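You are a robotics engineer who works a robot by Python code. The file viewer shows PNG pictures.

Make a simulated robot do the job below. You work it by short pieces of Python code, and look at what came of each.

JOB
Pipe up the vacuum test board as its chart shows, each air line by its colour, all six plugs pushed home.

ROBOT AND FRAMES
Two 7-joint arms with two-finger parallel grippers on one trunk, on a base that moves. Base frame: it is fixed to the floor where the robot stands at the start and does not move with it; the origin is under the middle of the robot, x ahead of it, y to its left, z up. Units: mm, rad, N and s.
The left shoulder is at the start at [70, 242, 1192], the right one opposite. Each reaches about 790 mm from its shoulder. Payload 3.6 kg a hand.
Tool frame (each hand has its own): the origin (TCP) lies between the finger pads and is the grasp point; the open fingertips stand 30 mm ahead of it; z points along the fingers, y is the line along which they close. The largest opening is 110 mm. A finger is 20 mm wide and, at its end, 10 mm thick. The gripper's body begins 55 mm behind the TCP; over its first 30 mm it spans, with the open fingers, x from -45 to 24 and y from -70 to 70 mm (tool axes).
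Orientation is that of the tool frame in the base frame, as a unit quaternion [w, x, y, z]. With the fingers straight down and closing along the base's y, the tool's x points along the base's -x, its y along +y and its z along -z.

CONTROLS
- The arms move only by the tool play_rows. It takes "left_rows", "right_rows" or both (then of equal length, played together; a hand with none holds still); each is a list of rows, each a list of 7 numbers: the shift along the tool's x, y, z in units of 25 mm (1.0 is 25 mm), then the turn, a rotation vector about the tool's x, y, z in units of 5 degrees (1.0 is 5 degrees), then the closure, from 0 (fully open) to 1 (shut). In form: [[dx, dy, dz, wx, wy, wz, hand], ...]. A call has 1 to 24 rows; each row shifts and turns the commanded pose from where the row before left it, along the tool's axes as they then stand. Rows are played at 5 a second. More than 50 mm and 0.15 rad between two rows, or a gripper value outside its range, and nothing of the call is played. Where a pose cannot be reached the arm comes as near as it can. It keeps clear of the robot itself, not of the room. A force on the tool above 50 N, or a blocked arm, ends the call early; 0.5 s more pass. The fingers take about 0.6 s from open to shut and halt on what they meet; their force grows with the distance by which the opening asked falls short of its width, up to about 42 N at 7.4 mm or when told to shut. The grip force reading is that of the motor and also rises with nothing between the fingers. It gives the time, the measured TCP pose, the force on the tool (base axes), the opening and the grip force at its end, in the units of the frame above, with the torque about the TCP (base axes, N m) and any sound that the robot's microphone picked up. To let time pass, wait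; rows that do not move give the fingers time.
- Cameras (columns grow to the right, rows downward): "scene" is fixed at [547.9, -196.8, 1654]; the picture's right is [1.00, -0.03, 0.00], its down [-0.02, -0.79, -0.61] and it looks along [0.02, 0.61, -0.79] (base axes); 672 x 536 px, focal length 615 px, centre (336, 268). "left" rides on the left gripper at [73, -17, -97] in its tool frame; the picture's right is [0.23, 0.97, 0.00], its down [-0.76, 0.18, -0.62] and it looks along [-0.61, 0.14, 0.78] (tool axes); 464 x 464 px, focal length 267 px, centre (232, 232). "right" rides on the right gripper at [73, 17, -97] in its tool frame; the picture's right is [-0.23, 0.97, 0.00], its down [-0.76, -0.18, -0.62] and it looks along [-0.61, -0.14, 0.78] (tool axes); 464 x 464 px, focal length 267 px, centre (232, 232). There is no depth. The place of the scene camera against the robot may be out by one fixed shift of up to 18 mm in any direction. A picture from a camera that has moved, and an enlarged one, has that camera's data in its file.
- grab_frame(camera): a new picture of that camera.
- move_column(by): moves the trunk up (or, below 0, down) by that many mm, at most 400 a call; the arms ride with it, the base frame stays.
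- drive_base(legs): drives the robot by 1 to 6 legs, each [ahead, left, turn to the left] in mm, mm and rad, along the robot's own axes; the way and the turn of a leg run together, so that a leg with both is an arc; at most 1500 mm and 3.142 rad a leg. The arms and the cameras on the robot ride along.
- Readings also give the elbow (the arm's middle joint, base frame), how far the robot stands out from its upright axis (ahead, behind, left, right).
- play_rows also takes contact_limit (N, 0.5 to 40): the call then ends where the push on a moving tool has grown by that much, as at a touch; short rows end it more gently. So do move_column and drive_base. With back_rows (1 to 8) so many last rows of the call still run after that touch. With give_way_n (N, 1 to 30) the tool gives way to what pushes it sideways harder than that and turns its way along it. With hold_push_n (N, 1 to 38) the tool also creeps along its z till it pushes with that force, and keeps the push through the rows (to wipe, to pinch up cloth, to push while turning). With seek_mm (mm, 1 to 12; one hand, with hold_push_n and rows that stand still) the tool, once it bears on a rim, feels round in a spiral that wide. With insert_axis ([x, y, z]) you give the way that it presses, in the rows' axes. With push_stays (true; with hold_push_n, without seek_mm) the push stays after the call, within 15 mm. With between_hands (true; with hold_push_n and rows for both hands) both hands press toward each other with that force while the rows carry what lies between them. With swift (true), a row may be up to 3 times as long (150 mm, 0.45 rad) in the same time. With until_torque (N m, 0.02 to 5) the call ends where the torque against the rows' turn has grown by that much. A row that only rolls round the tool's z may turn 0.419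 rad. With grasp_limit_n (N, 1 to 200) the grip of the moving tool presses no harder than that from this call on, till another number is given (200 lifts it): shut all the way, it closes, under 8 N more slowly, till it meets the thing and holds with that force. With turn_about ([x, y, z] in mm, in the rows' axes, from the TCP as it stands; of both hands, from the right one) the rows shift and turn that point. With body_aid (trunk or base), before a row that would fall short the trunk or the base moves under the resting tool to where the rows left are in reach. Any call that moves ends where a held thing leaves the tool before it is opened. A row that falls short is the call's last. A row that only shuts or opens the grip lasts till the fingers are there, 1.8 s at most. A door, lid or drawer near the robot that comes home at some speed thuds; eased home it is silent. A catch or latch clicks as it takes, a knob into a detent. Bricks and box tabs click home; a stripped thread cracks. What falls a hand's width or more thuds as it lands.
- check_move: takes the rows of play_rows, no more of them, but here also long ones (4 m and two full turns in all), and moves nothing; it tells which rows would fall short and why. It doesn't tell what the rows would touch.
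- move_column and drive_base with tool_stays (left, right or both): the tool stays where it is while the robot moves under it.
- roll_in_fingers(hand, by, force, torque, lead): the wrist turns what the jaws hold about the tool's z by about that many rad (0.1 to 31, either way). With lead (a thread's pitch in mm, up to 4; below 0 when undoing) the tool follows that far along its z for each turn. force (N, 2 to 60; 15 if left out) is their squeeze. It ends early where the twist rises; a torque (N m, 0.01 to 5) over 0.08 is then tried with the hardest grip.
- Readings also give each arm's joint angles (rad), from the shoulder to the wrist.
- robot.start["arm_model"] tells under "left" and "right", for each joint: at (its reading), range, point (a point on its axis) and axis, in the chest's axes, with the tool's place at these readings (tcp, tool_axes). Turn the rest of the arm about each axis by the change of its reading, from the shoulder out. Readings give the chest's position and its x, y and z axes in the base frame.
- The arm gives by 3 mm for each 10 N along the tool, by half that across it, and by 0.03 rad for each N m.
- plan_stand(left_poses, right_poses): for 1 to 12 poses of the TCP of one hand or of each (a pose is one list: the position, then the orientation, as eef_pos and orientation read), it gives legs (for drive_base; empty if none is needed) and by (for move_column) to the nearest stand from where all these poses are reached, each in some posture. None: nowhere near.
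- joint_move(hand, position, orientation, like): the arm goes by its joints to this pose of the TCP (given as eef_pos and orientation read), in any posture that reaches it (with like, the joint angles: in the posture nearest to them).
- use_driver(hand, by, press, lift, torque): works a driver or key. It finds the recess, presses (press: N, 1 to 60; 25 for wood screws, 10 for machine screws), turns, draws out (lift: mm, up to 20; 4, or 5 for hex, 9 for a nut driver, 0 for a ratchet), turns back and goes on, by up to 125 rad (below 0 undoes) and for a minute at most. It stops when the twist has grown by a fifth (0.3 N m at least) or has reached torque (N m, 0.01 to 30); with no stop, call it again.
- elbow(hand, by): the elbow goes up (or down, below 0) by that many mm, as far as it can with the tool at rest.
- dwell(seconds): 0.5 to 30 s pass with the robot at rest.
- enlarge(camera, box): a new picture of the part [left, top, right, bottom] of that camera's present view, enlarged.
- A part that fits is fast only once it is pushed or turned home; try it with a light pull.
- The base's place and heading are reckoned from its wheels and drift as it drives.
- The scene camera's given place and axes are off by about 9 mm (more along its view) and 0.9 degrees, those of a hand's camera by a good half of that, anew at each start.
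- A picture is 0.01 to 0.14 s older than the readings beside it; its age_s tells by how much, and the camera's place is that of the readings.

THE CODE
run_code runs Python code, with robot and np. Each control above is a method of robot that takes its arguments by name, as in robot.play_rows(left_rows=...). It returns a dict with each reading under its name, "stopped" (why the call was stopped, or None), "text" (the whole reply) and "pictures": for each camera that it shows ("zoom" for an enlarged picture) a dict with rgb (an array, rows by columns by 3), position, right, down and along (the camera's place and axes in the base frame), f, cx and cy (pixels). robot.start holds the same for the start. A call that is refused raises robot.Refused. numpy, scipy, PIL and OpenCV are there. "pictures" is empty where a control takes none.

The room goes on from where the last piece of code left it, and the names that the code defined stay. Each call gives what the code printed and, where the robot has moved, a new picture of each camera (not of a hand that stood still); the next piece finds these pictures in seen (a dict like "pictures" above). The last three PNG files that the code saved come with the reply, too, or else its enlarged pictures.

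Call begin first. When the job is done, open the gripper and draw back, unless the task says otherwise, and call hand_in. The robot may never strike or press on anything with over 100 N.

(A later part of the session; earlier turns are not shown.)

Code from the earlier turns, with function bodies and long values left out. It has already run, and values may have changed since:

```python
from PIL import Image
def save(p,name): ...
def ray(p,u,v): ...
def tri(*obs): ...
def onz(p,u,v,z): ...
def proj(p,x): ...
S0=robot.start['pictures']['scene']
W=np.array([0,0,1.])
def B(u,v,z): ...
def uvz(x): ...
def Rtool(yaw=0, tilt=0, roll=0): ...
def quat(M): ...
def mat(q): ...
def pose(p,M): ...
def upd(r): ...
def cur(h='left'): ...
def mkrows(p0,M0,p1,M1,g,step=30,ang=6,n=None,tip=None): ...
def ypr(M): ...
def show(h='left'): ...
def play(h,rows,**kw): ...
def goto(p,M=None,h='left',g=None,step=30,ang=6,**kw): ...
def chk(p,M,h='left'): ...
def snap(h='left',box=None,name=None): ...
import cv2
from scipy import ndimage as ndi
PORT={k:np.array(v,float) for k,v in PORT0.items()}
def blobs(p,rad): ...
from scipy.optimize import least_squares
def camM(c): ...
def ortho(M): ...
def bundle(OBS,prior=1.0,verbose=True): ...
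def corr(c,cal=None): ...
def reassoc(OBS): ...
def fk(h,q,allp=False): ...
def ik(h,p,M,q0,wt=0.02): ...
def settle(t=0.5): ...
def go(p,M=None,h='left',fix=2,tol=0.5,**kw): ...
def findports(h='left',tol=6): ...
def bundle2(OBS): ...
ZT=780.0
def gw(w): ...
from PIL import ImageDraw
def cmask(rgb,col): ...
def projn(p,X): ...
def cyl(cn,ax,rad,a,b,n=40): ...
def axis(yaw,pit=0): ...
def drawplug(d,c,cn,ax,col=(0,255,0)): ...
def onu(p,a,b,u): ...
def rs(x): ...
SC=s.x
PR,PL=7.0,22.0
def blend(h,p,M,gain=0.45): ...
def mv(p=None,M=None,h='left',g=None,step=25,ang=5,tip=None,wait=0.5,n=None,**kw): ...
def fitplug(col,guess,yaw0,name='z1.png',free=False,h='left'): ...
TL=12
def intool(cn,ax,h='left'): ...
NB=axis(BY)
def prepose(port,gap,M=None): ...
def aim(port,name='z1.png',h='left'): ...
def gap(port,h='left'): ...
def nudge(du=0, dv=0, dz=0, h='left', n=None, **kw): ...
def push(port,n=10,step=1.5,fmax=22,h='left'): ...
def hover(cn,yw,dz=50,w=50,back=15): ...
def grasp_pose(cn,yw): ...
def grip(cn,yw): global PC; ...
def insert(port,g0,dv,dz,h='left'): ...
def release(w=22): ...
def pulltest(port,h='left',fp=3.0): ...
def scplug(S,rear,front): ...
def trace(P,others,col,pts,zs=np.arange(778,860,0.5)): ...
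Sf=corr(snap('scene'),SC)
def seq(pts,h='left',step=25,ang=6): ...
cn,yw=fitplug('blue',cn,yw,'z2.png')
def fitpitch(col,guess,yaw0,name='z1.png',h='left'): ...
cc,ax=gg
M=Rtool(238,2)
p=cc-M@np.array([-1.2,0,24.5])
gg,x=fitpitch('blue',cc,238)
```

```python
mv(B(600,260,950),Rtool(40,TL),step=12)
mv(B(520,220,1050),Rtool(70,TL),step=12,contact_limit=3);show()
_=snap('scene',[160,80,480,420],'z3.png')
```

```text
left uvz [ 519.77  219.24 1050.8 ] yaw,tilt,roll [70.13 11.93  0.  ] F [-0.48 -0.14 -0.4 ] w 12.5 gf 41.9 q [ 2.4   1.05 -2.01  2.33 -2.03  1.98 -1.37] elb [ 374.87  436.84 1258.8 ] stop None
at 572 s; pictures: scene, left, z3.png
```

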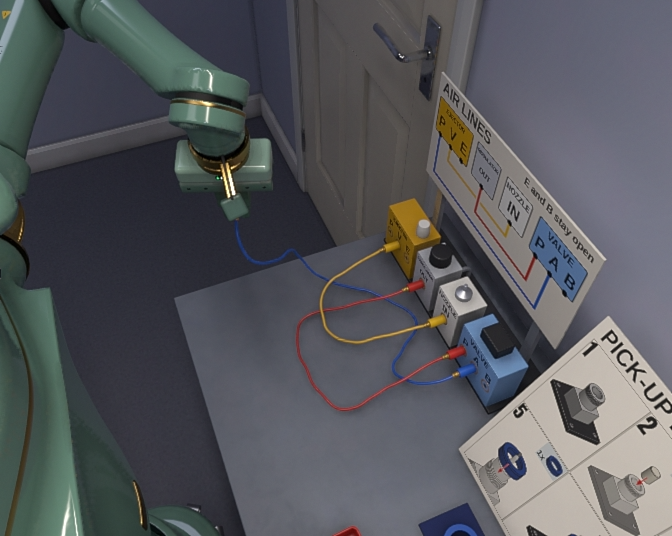

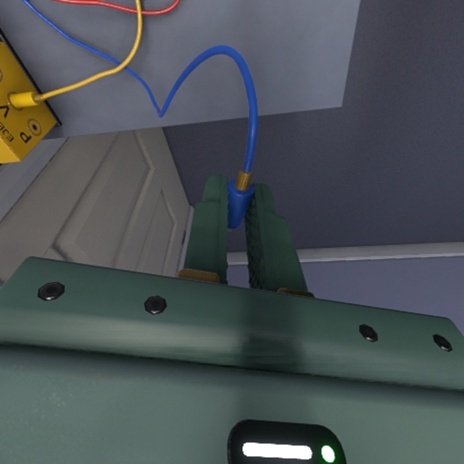

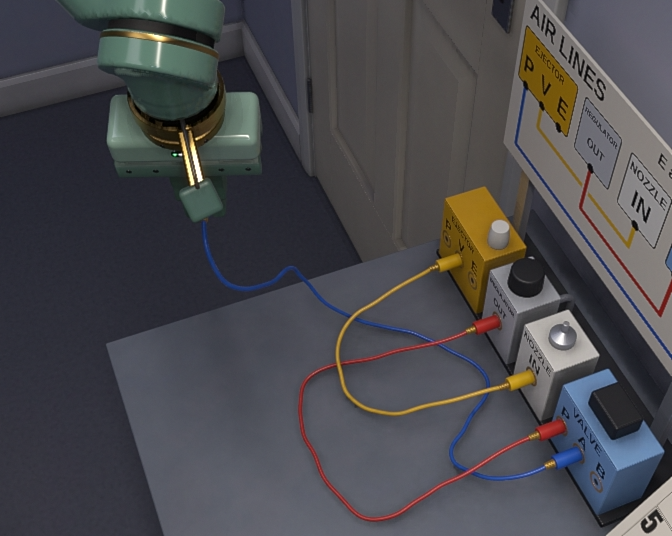

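```python
mv(B(480,130,1000),Rtool(70,TL),step=12,contact_limit=3)
mv(B(470,120,930),Rtool(70,TL),step=12,contact_limit=3);show()
_=snap('scene',[160,180,480,450],'z1.png')
mv(B(480,200,870),Rtool(60,TL),step=12,contact_limit=3);show()
_=snap('scene',[160,180,480,450],'z3.png')
```

```text
OFF by 4.128858058631004
left uvz [471.62 119.83 930.5 ] yaw,tilt,roll [70.13 11.93  0.  ] F [-0.64 -0.29 -0.1 ] w 12.5 gf 41.9 q [ 2.03  0.67 -2.01  2.47 -2.2   1.74 -0.68] elb [ 479.41  353.74 1212.8 ] stop None
left uvz [481.23 198.26 869.6 ] yaw,tilt,roll [60.01 11.99 -0.08] F [ 0.28 -0.11 -0.4 ] w 12.5 gf 41.7 q [ 2.01  0.94 -2.3   2.47 -2.47  1.57 -0.97] elb [ 427.15  420.18 1184.3 ] stop None
at 587 s; pictures: scene, left, z1.png, z3.png
```

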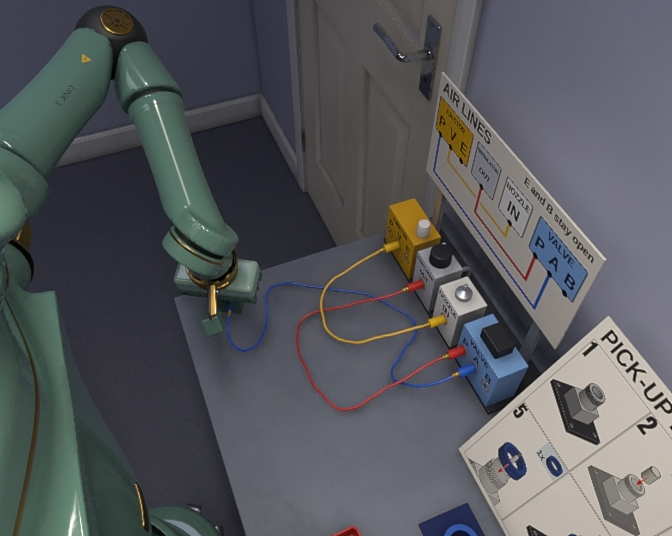

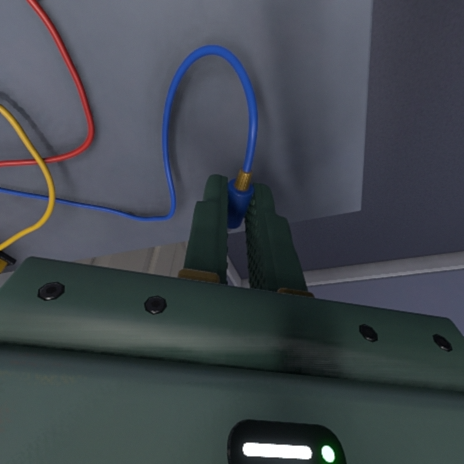

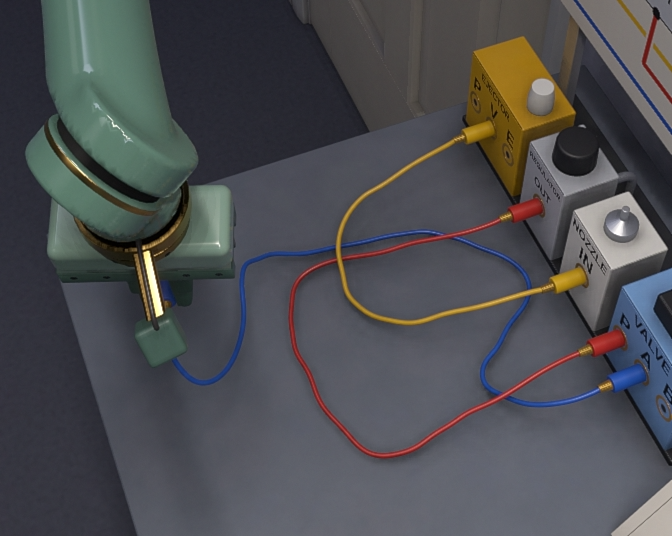

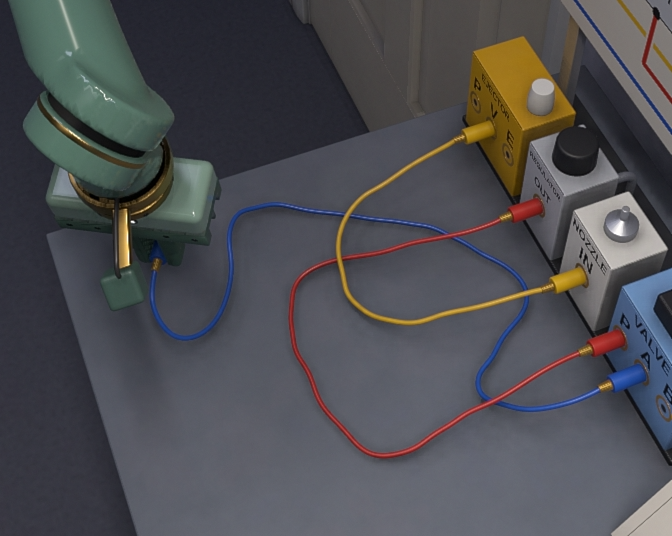

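```python
mv(B(490,340,860),Rtool(55,TL),step=12,contact_limit=4)
mv(B(590,385,860),Rtool(35,TL),step=12,contact_limit=4);show()
_=snap('scene',[160,150,480,420],'z1.png')
mv(B(690,330,860),Rtool(20,TL),step=12,contact_limit=4)
mv(B(715,275,858),Rtool(5,TL),step=8,contact_limit=4);show()
_=snap('scene',[160,150,480,420],'z3.png')
```

```text
left uvz [591.34 384.64 858.9 ] yaw,tilt,roll [35.31 12.07 -0.04] F [-0.23 -0.34  0.  ] w 12.5 gf 41.9 q [ 1.86  1.35 -2.08  1.91 -2.27  1.32 -2.23] elb [ 317.8   484.25 1154.7 ] stop None
left uvz [714.37 273.97 858.8 ] yaw,tilt,roll [ 5.17 11.97 -0.15] F [ 0.11  0.28 -0.2 ] w 12.5 gf 42.1 q [ 1.77  0.89 -1.98  1.54 -2.03  1.22 -2.67] elb [ 444.95  408.14 1155.8 ] stop None
at 607 s; pictures: scene, left, z1.png, z3.png
```

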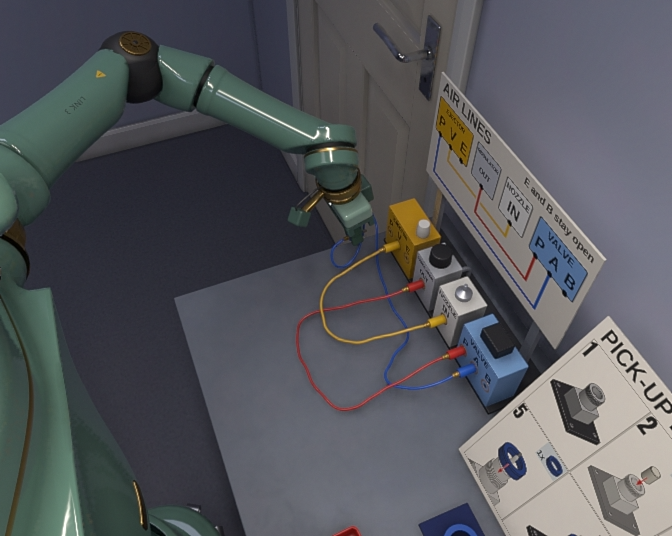

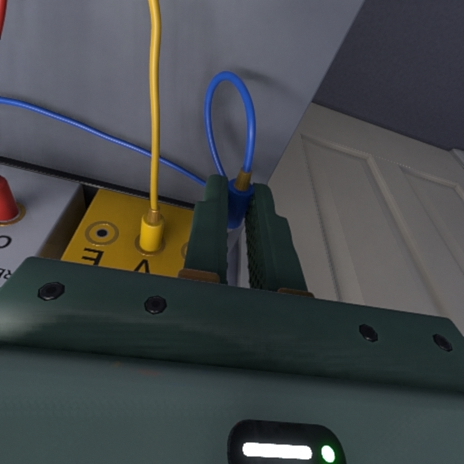

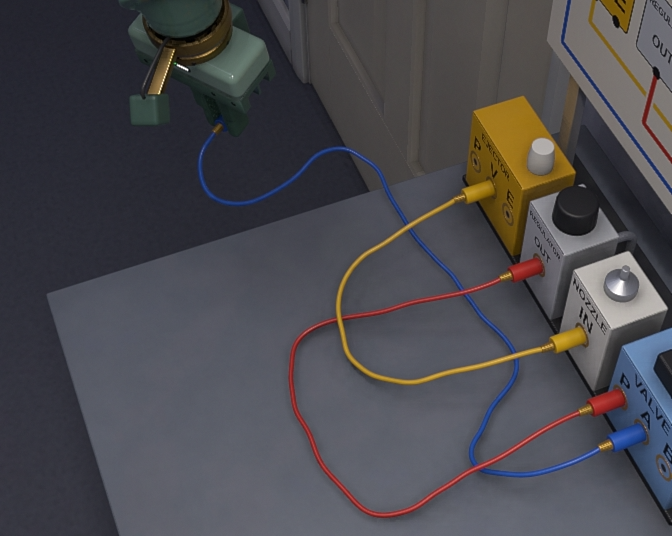

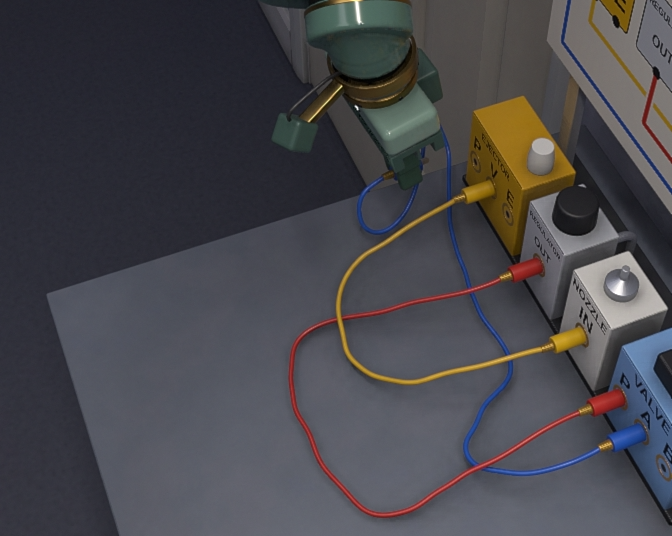

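```python
DZ=0.5
p,M=prepose('EP',12);mv(p+W*DZ,M,step=4,contact_limit=5);show()
e=aim('EP')
g1=snap('left',[190,140,290,240],'z2.png')
_=snap('scene',[320,180,440,290],'z3.png')
chk(prepose('EP',-12)[0],M)
```

```text
left uvz [744.57 262.51 852.2 ] yaw,tilt,roll [ 0.49 12.04  0.09] F [ 0.67  0.07 -0.3 ] w 12.5 gf 42.0 q [ 1.74  0.79 -1.96  1.38 -1.96  1.19 -2.81] elb [ 463.87  386.29 1145.7 ] stop None
EE seen minus model [ 0.   -0.33 -0.55]
gap 10.8 port minus aim (u,v,z) [-0.01  0.64 -0.76]
every row is in reach
at 610 s; pictures: scene, left, z1.png, z2.png, z3.png
```

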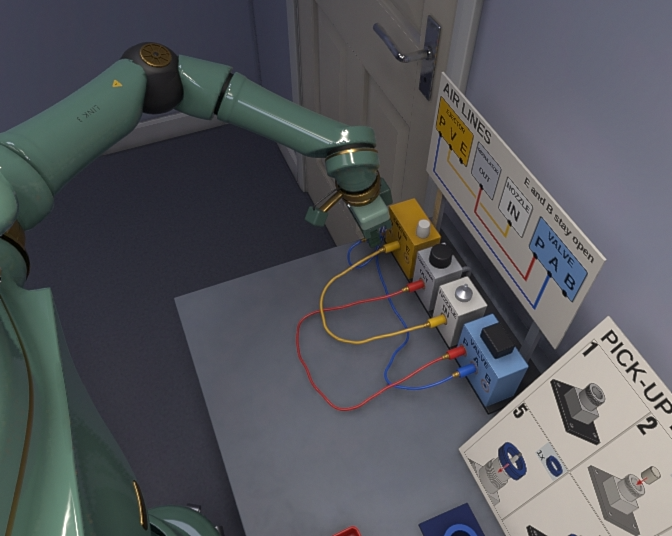

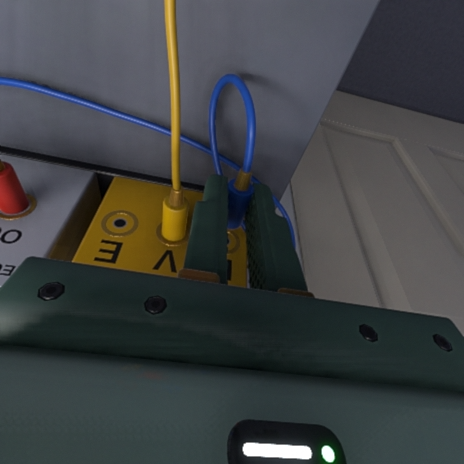

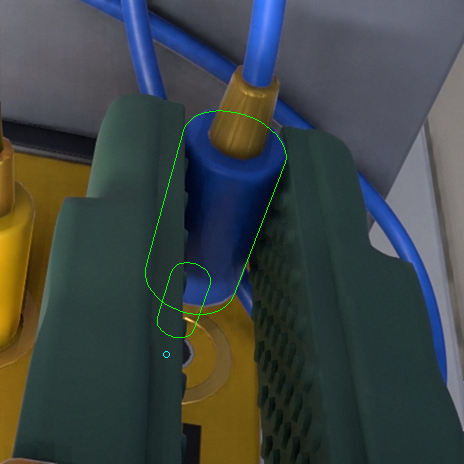

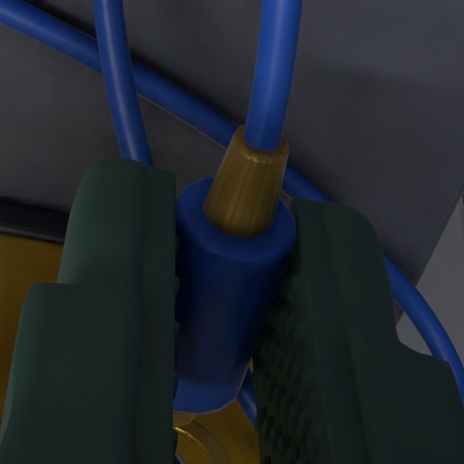

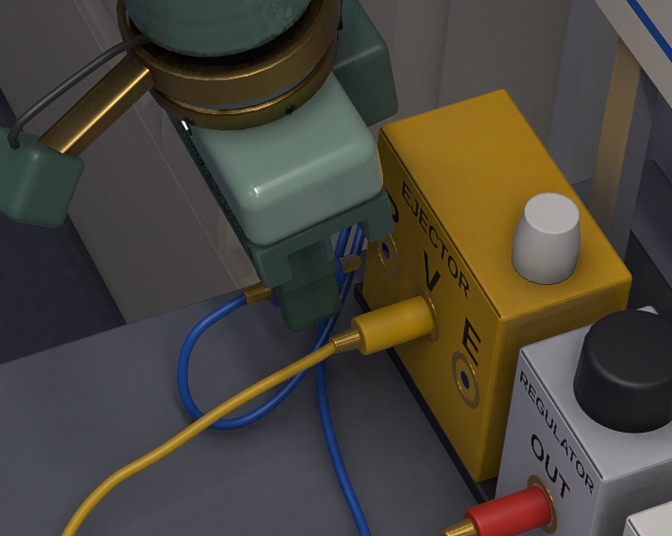

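```python
H=corr(g1);Sx=corr(snap('scene',[320,180,440,290]),SC)
zs=np.arange(780,845,1.)
im=Image.fromarray(np.asarray(Sx['rgb']).astype('uint8'));d=ImageDraw.Draw(im)
for a,col in(((250,405),'red'),((135,150),'lime'),((450,360),'cyan'),((395,280),'white')):
    for z in zs[::5]:
        X=onz(H,*a,z);x,y=proj(Sx,X);d.ellipse([x-1.5,y-1.5,x+1.5,y+1.5],fill=col)
    print(a,[uvz(onz(H,*a,z)).round().tolist() for z in(785,800,815,825)])
im.crop((200,150,450,450)).resize((750,900)).save('z1.png')
```

```text
(250, 405) [[815.0, 286.0, 785.0], [799.0, 281.0, 800.0], [782.0, 277.0, 815.0], [771.0, 274.0, 825.0]]
(135, 150) [[765.0, 254.0, 785.0], [753.0, 253.0, 800.0], [741.0, 252.0, 815.0], [734.0, 251.0, 825.0]]
(450, 360) [[794.0, 316.0, 785.0], [780.0, 308.0, 800.0], [765.0, 301.0, 815.0], [755.0, 296.0, 825.0]]
(395, 280) [[779.0, 300.0, 785.0], [766.0, 294.0, 800.0], [753.0, 288.0, 815.0], [744.0, 284.0, 825.0]]
at 610 s; pictures: z1.png
```

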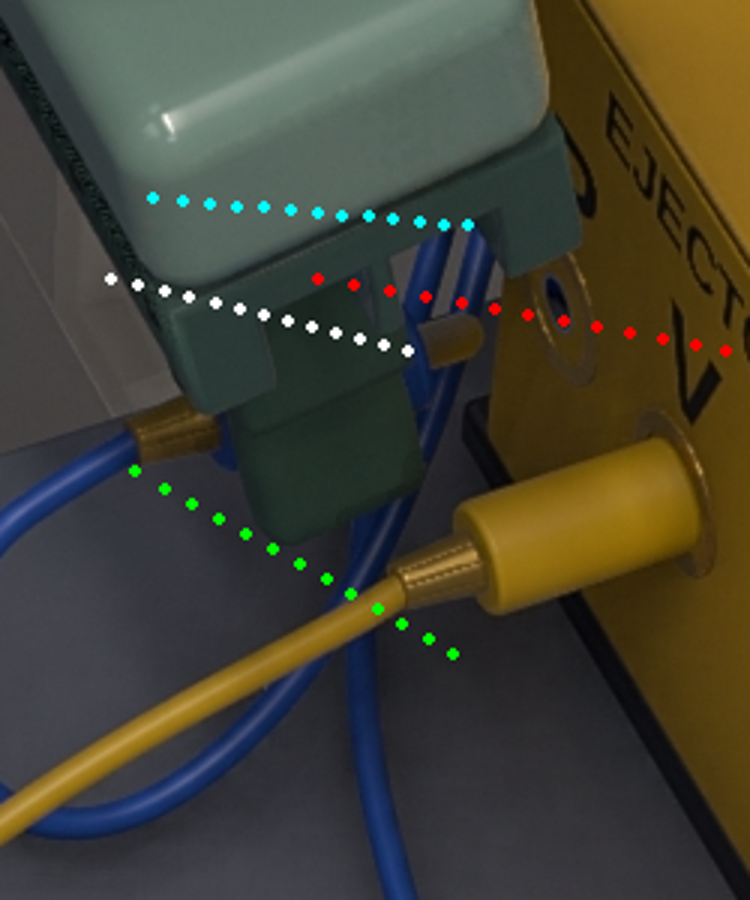

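```python
g=insert('EP',11.5,0.2,0.0)
z=snap('left',[180,150,300,270],'z1.png')
_=snap('scene',[320,180,440,290],'z3.png')
```

```text
tip gap 3.9 side [-0.89 -1.55] F [ 0.8   0.13 -1.  ] T [ 0.02  0.   -0.02] w 12.5
tip gap 2.6 side [-1.87  0.74] F [ 0.21 -0.29 -0.9 ] T [0.04 0.01 0.02] w 12.5
tip gap 2.3 side [ 0.7  -0.26] F [-0.07  0.67  0.3 ] T [-0.    0.02 -0.01] w 12.5
tip gap -0.4 side [ 0.88 -1.54] F [-0.95  0.04 -0.1 ] T [-0.02  0.04 -0.02] w 12.6
tip gap -1.1 side [ 0.   -0.85] F [-2.09  0.68 -1.  ] T [0.06 0.08 0.03] w 12.6
tip gap -1.4 side [ 0.42 -1.45] F [-3.3   2.31 -1.2 ] T [0.03 0.11 0.04] w 12.6
tip gap -2.3 side [ 0.02 -0.65] F [-6.69  2.09  1.7 ] T [0.05 0.1  0.04] w 12.6
tip gap -3.7 side [ 1.34 -0.44] F [-8.52  1.49  1.4 ] T [0.06 0.14 0.03] w 12.6
tip gap -4.3 side [ 1.28 -0.38] F [-10.53  -1.6    1.2 ] T [-0.01  0.17  0.01] w 12.6
tip gap -5.7 side [ 1.16 -1.32] F [-11.4  -0.2  -0.9] T [ 0.    0.27 -0.02] w 12.6
SOUND ['heard: snap']
tip gap -8.2 side [-0.2   0.29] F [-7.99 -1.37 -0.4 ] T [0.   0.21 0.02] w 12.6
tip gap -9.3 side [-0.55 -0.77] F [-8.8  -0.96 -1.7 ] T [-0.01  0.26 -0.01] w 12.6
tip gap -9.5 side [-0.58 -0.7 ] F [-11.7    0.13  -1.2 ] T [ 0.    0.27 -0.01] w 12.6
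tip gap -9.6 side [-0.44 -0.79] F [-15.82  -0.03   0.6 ] T [-0.03  0.27  0.02] w 12.6
tip gap -9.5 side [-0.61 -0.71] F [-17.56   0.19  -2.2 ] T [-0.01  0.38  0.  ] w 12.6
tip gap -9.6 side [-0.57 -0.74] F [-21.68  -0.83   1.1 ] T [-0.    0.36  0.03] w 12.6
at 626 s; pictures: scene, left, z1.png, z3.png
```

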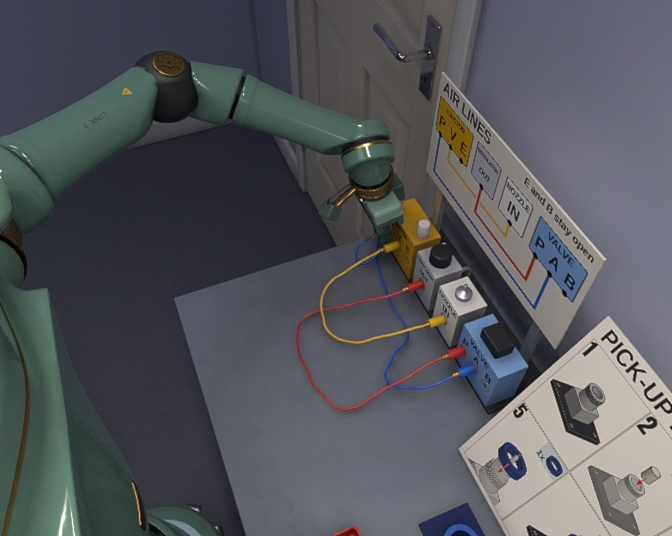

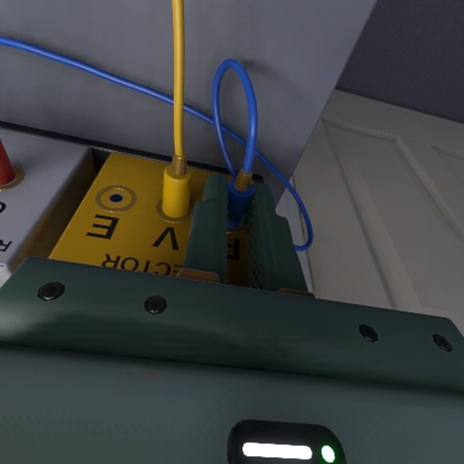

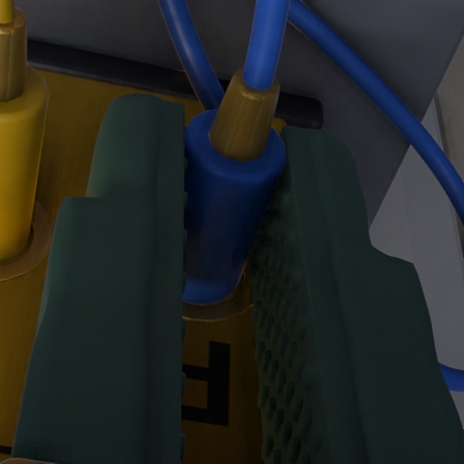

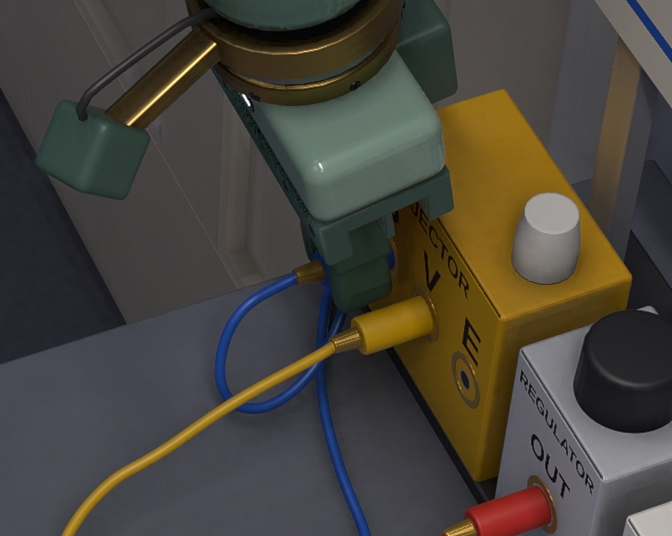

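```python
if pulltest('EP'):
    release(20)
    mv(B(690,250,930),Rtool(10,15),g=gw(100),step=12);show()
    mv(B(660,250,890),Rtool(0,25),step=12);show()
A1=corr(snap('left',[100,40,360,300],'z1.png'))
mv(B(560,330,980),Rtool(10,20),step=15);show()
S6=corr(snap('scene',[290,180,540,430],'z3.png'),SC)
```

```text
tip gap -9.6 side [-0.57 -0.74] F [-21.68  -0.83   1.1 ] T [-0.    0.36  0.03] w 12.6
tip gap -9.6 side [-0.59 -0.71] F [-14.82  -0.2   -0.1 ] T [-0.03  0.31 -0.01] w 12.6
tip gap -9.6 side [-0.68 -0.85] F [-7.09 -0.97 -0.9 ] T [-0.05  0.16 -0.02] w 12.6
tip gap -9.6 side [-0.53 -0.8 ] F [-4.17  0.28 -0.9 ] T [-0.    0.08  0.03] w 12.6
tip gap -9.5 side [-0.63 -0.75] F [ 0.39 -1.53 -2.1 ] T [0.   0.03 0.  ] w 12.6
tip gap -9.6 side [-0.56 -0.87] F [2.46 0.57 1.4 ] T [ 0.02 -0.08  0.01] w 12.6
tip gap -9.6 side [-0.67 -0.76] F [ 3.78 -1.31 -0.6 ] T [-0.04 -0.06 -0.02] w 12.6
tip gap -9.5 side [-0.57 -0.76] F [ 3.01  0.9  -1.6 ] T [-0.01 -0.07  0.02] w 12.6
left uvz [762.39 263.3  853.3 ] yaw,tilt,roll [ 0.49 12.15  0.07] F [ 0.29 -0.64 -0.4 ] w 20.6 gf 0.0 q [ 1.72  0.73 -1.94  1.27 -1.92  1.19 -2.88] elb [ 477.99  372.97 1142.7 ] stop None
left uvz [754.72 263.93 890.7 ] yaw,tilt,roll [ 0.49 12.04  0.09] F [ 1.32 -0.18 -0.1 ] w 20.6 gf 0.1 q [ 1.81  0.78 -1.95  1.36 -1.93  1.27 -2.88] elb [ 465.11  383.05 1165.2 ] stop None
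left uvz [689.53 249.66 931.5 ] yaw,tilt,roll [ 9.94 14.83  0.24] F [-1.19 -0.62 -0.1 ] w 100.8 gf 0.0 q [ 2.01  0.95 -2.04  1.8  -2.1   1.37 -2.47] elb [ 425.18  422.63 1191.  ] stop None
left uvz [660.41 249.49 890.6 ] yaw,tilt,roll [-0.   24.96 -0.2 ] F [-0.68 -0.39 -0.3 ] w 100.8 gf 0.2 q [ 1.89  1.08 -2.08  2.   -2.39  1.13 -2.33] elb [ 394.44  445.72 1168.8 ] stop None
left uvz [559.5  328.34 979.4 ] yaw,tilt,roll [10.17 19.89  0.26] F [-0.4  -0.49 -0.3 ] w 100.8 gf 0.1 q [ 2.17  1.53 -2.02  2.29 -2.33  1.61 -2.65] elb [ 264.27  491.34 1165.3 ] stop None
at 645 s; pictures: scene, left, z1.png, z3.png
```

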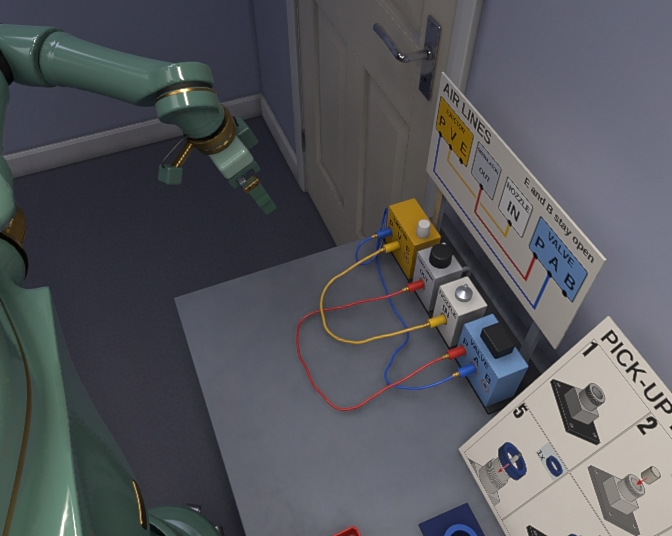

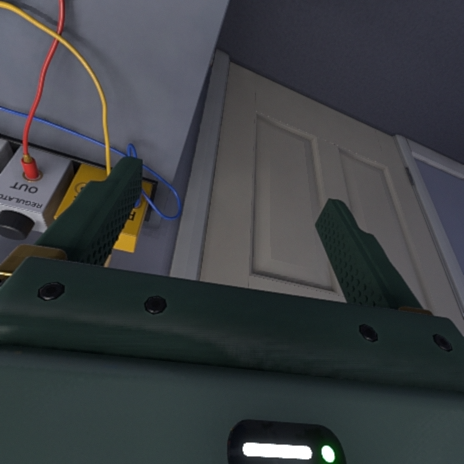

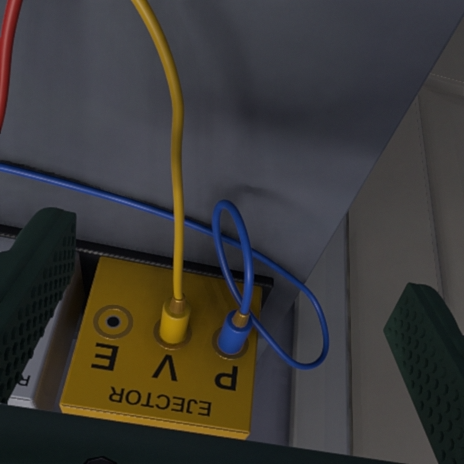

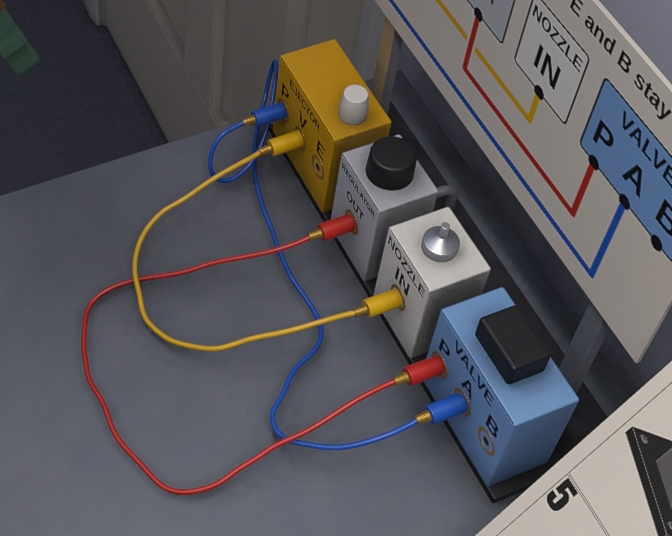

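```python
mv(B(480,360,1080),Rtool(10,15),g=0.0,step=15);settle(5);show();show('right')
tiles=[]
for k in('EP','EV','OUT','IN','VP','VA'):
    uv=proj(Sf,PORT[k]-NB*12);l,t=int(uv[0]-22),int(uv[1]-18)
    z=snap('scene',[l,t,l+45,t+36]);im=Image.fromarray(np.clip(np.asarray(z['rgb'])*1.3,0,255).astype('uint8'));d=ImageDraw.Draw(im)
    d.text((10,10),k,fill='white');tiles.append(im.resize((448,357)))
T=Image.new('RGB',(448*3,714))
for i,im in enumerate(tiles): T.paste(im,(448*(i%3),357*(i//3)))
T.save('z1.png')
now=snap('scene');df=np.abs(cv2.GaussianBlur(np.asarray(now['rgb']).astype(np.float32),(0,0),1)-cv2.GaussianBlur(np.asarray(S0['rgb']).astype(np.float32),(0,0),1)).max(2)
Image.fromarray(np.clip(df*4,0,255).astype('uint8')).save('z2.png')
_=snap('scene',[410,60,620,350],'z3.png')
```

```text
left uvz [ 478.31  360.46 1079.4 ] yaw,tilt,roll [ 9.92 15.33 -0.13] F [-0.14 -0.37  0.1 ] w 109.9 gf 0.1 q [ 1.59  1.77 -1.06  2.36 -2.12  1.98 -3.02] elb [ 186.25  495.23 1185.2 ] stop None
right uvz [ 442.57 -358.75 1170.4 ] yaw,tilt,roll [-0.32 -0.    0.  ] F [-0.56  0.21  0.3 ] w 109.9 gf 0.0 q [ 2.34  1.27 -1.45  2.3  -1.95  2.53 -2.99] elb [ 316.06 -586.19 1240.2 ] stop None
at 653 s; pictures: scene, left, z1.png, z2.png, z3.png
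```

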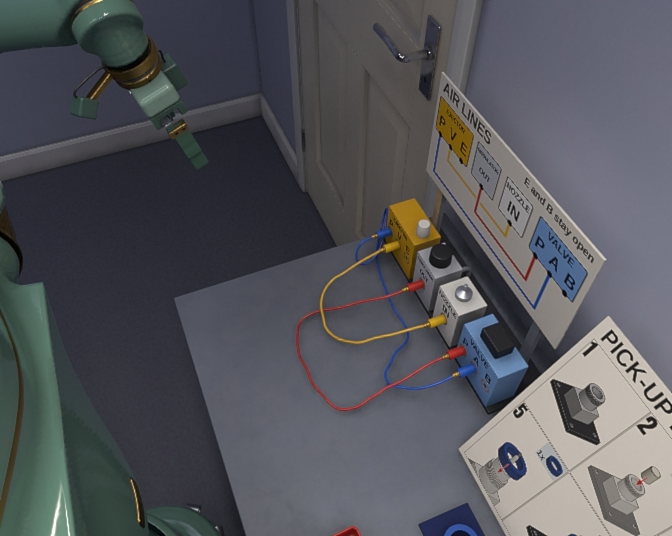

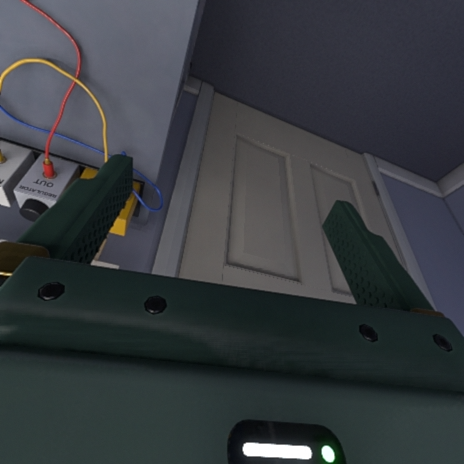

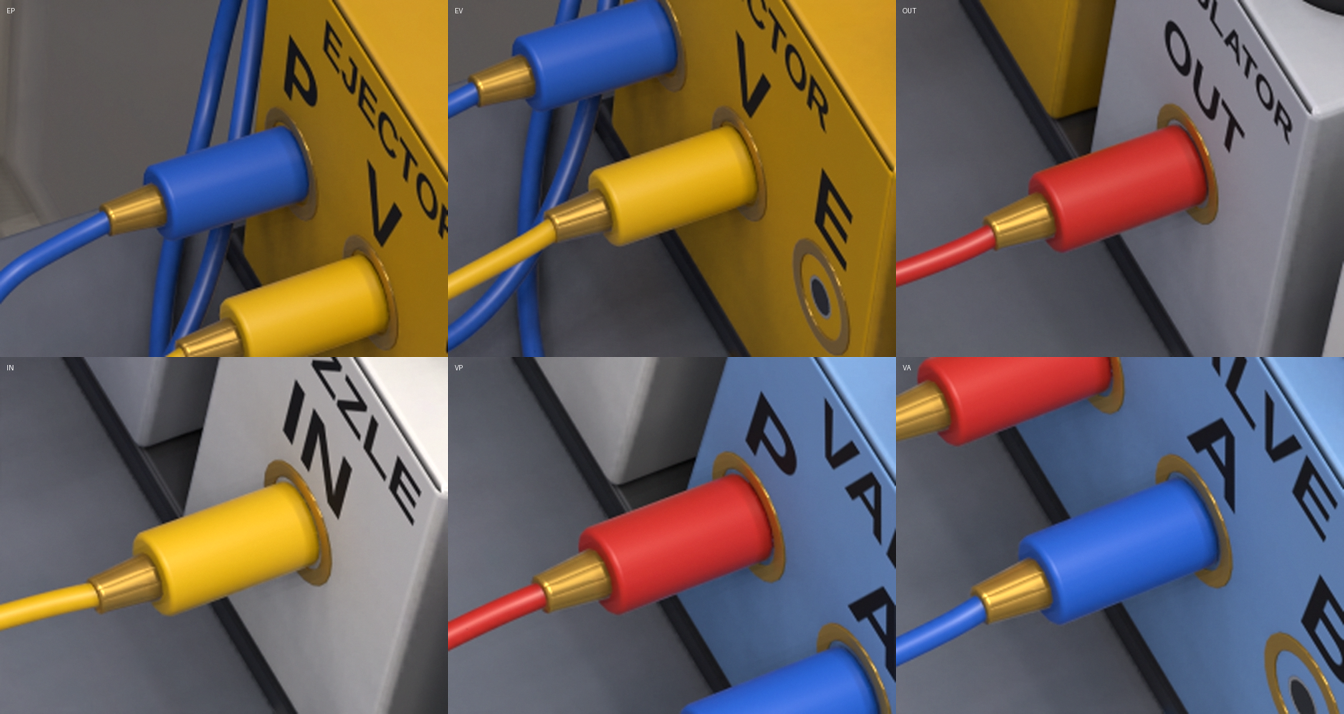

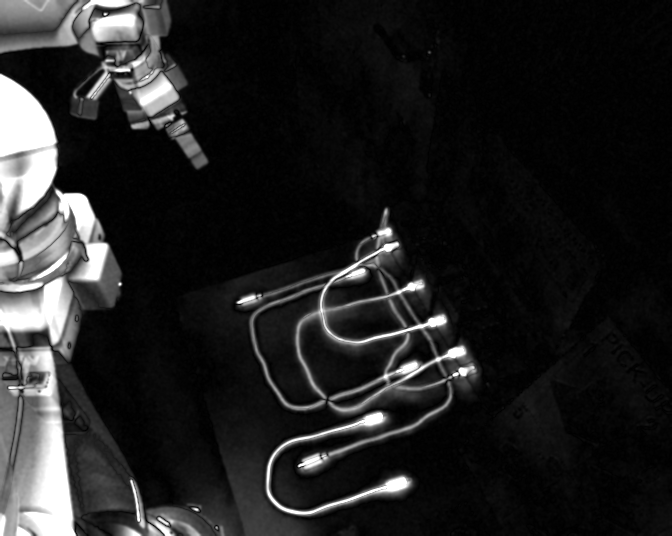

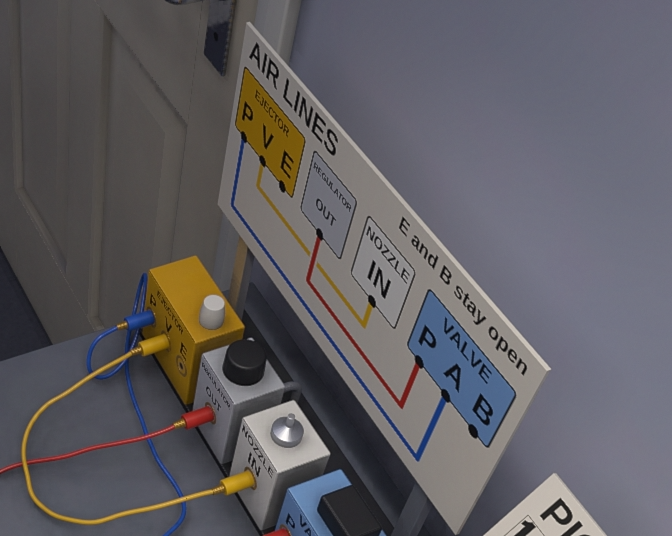

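Request:
hand_in()

```text
Handed in.
```

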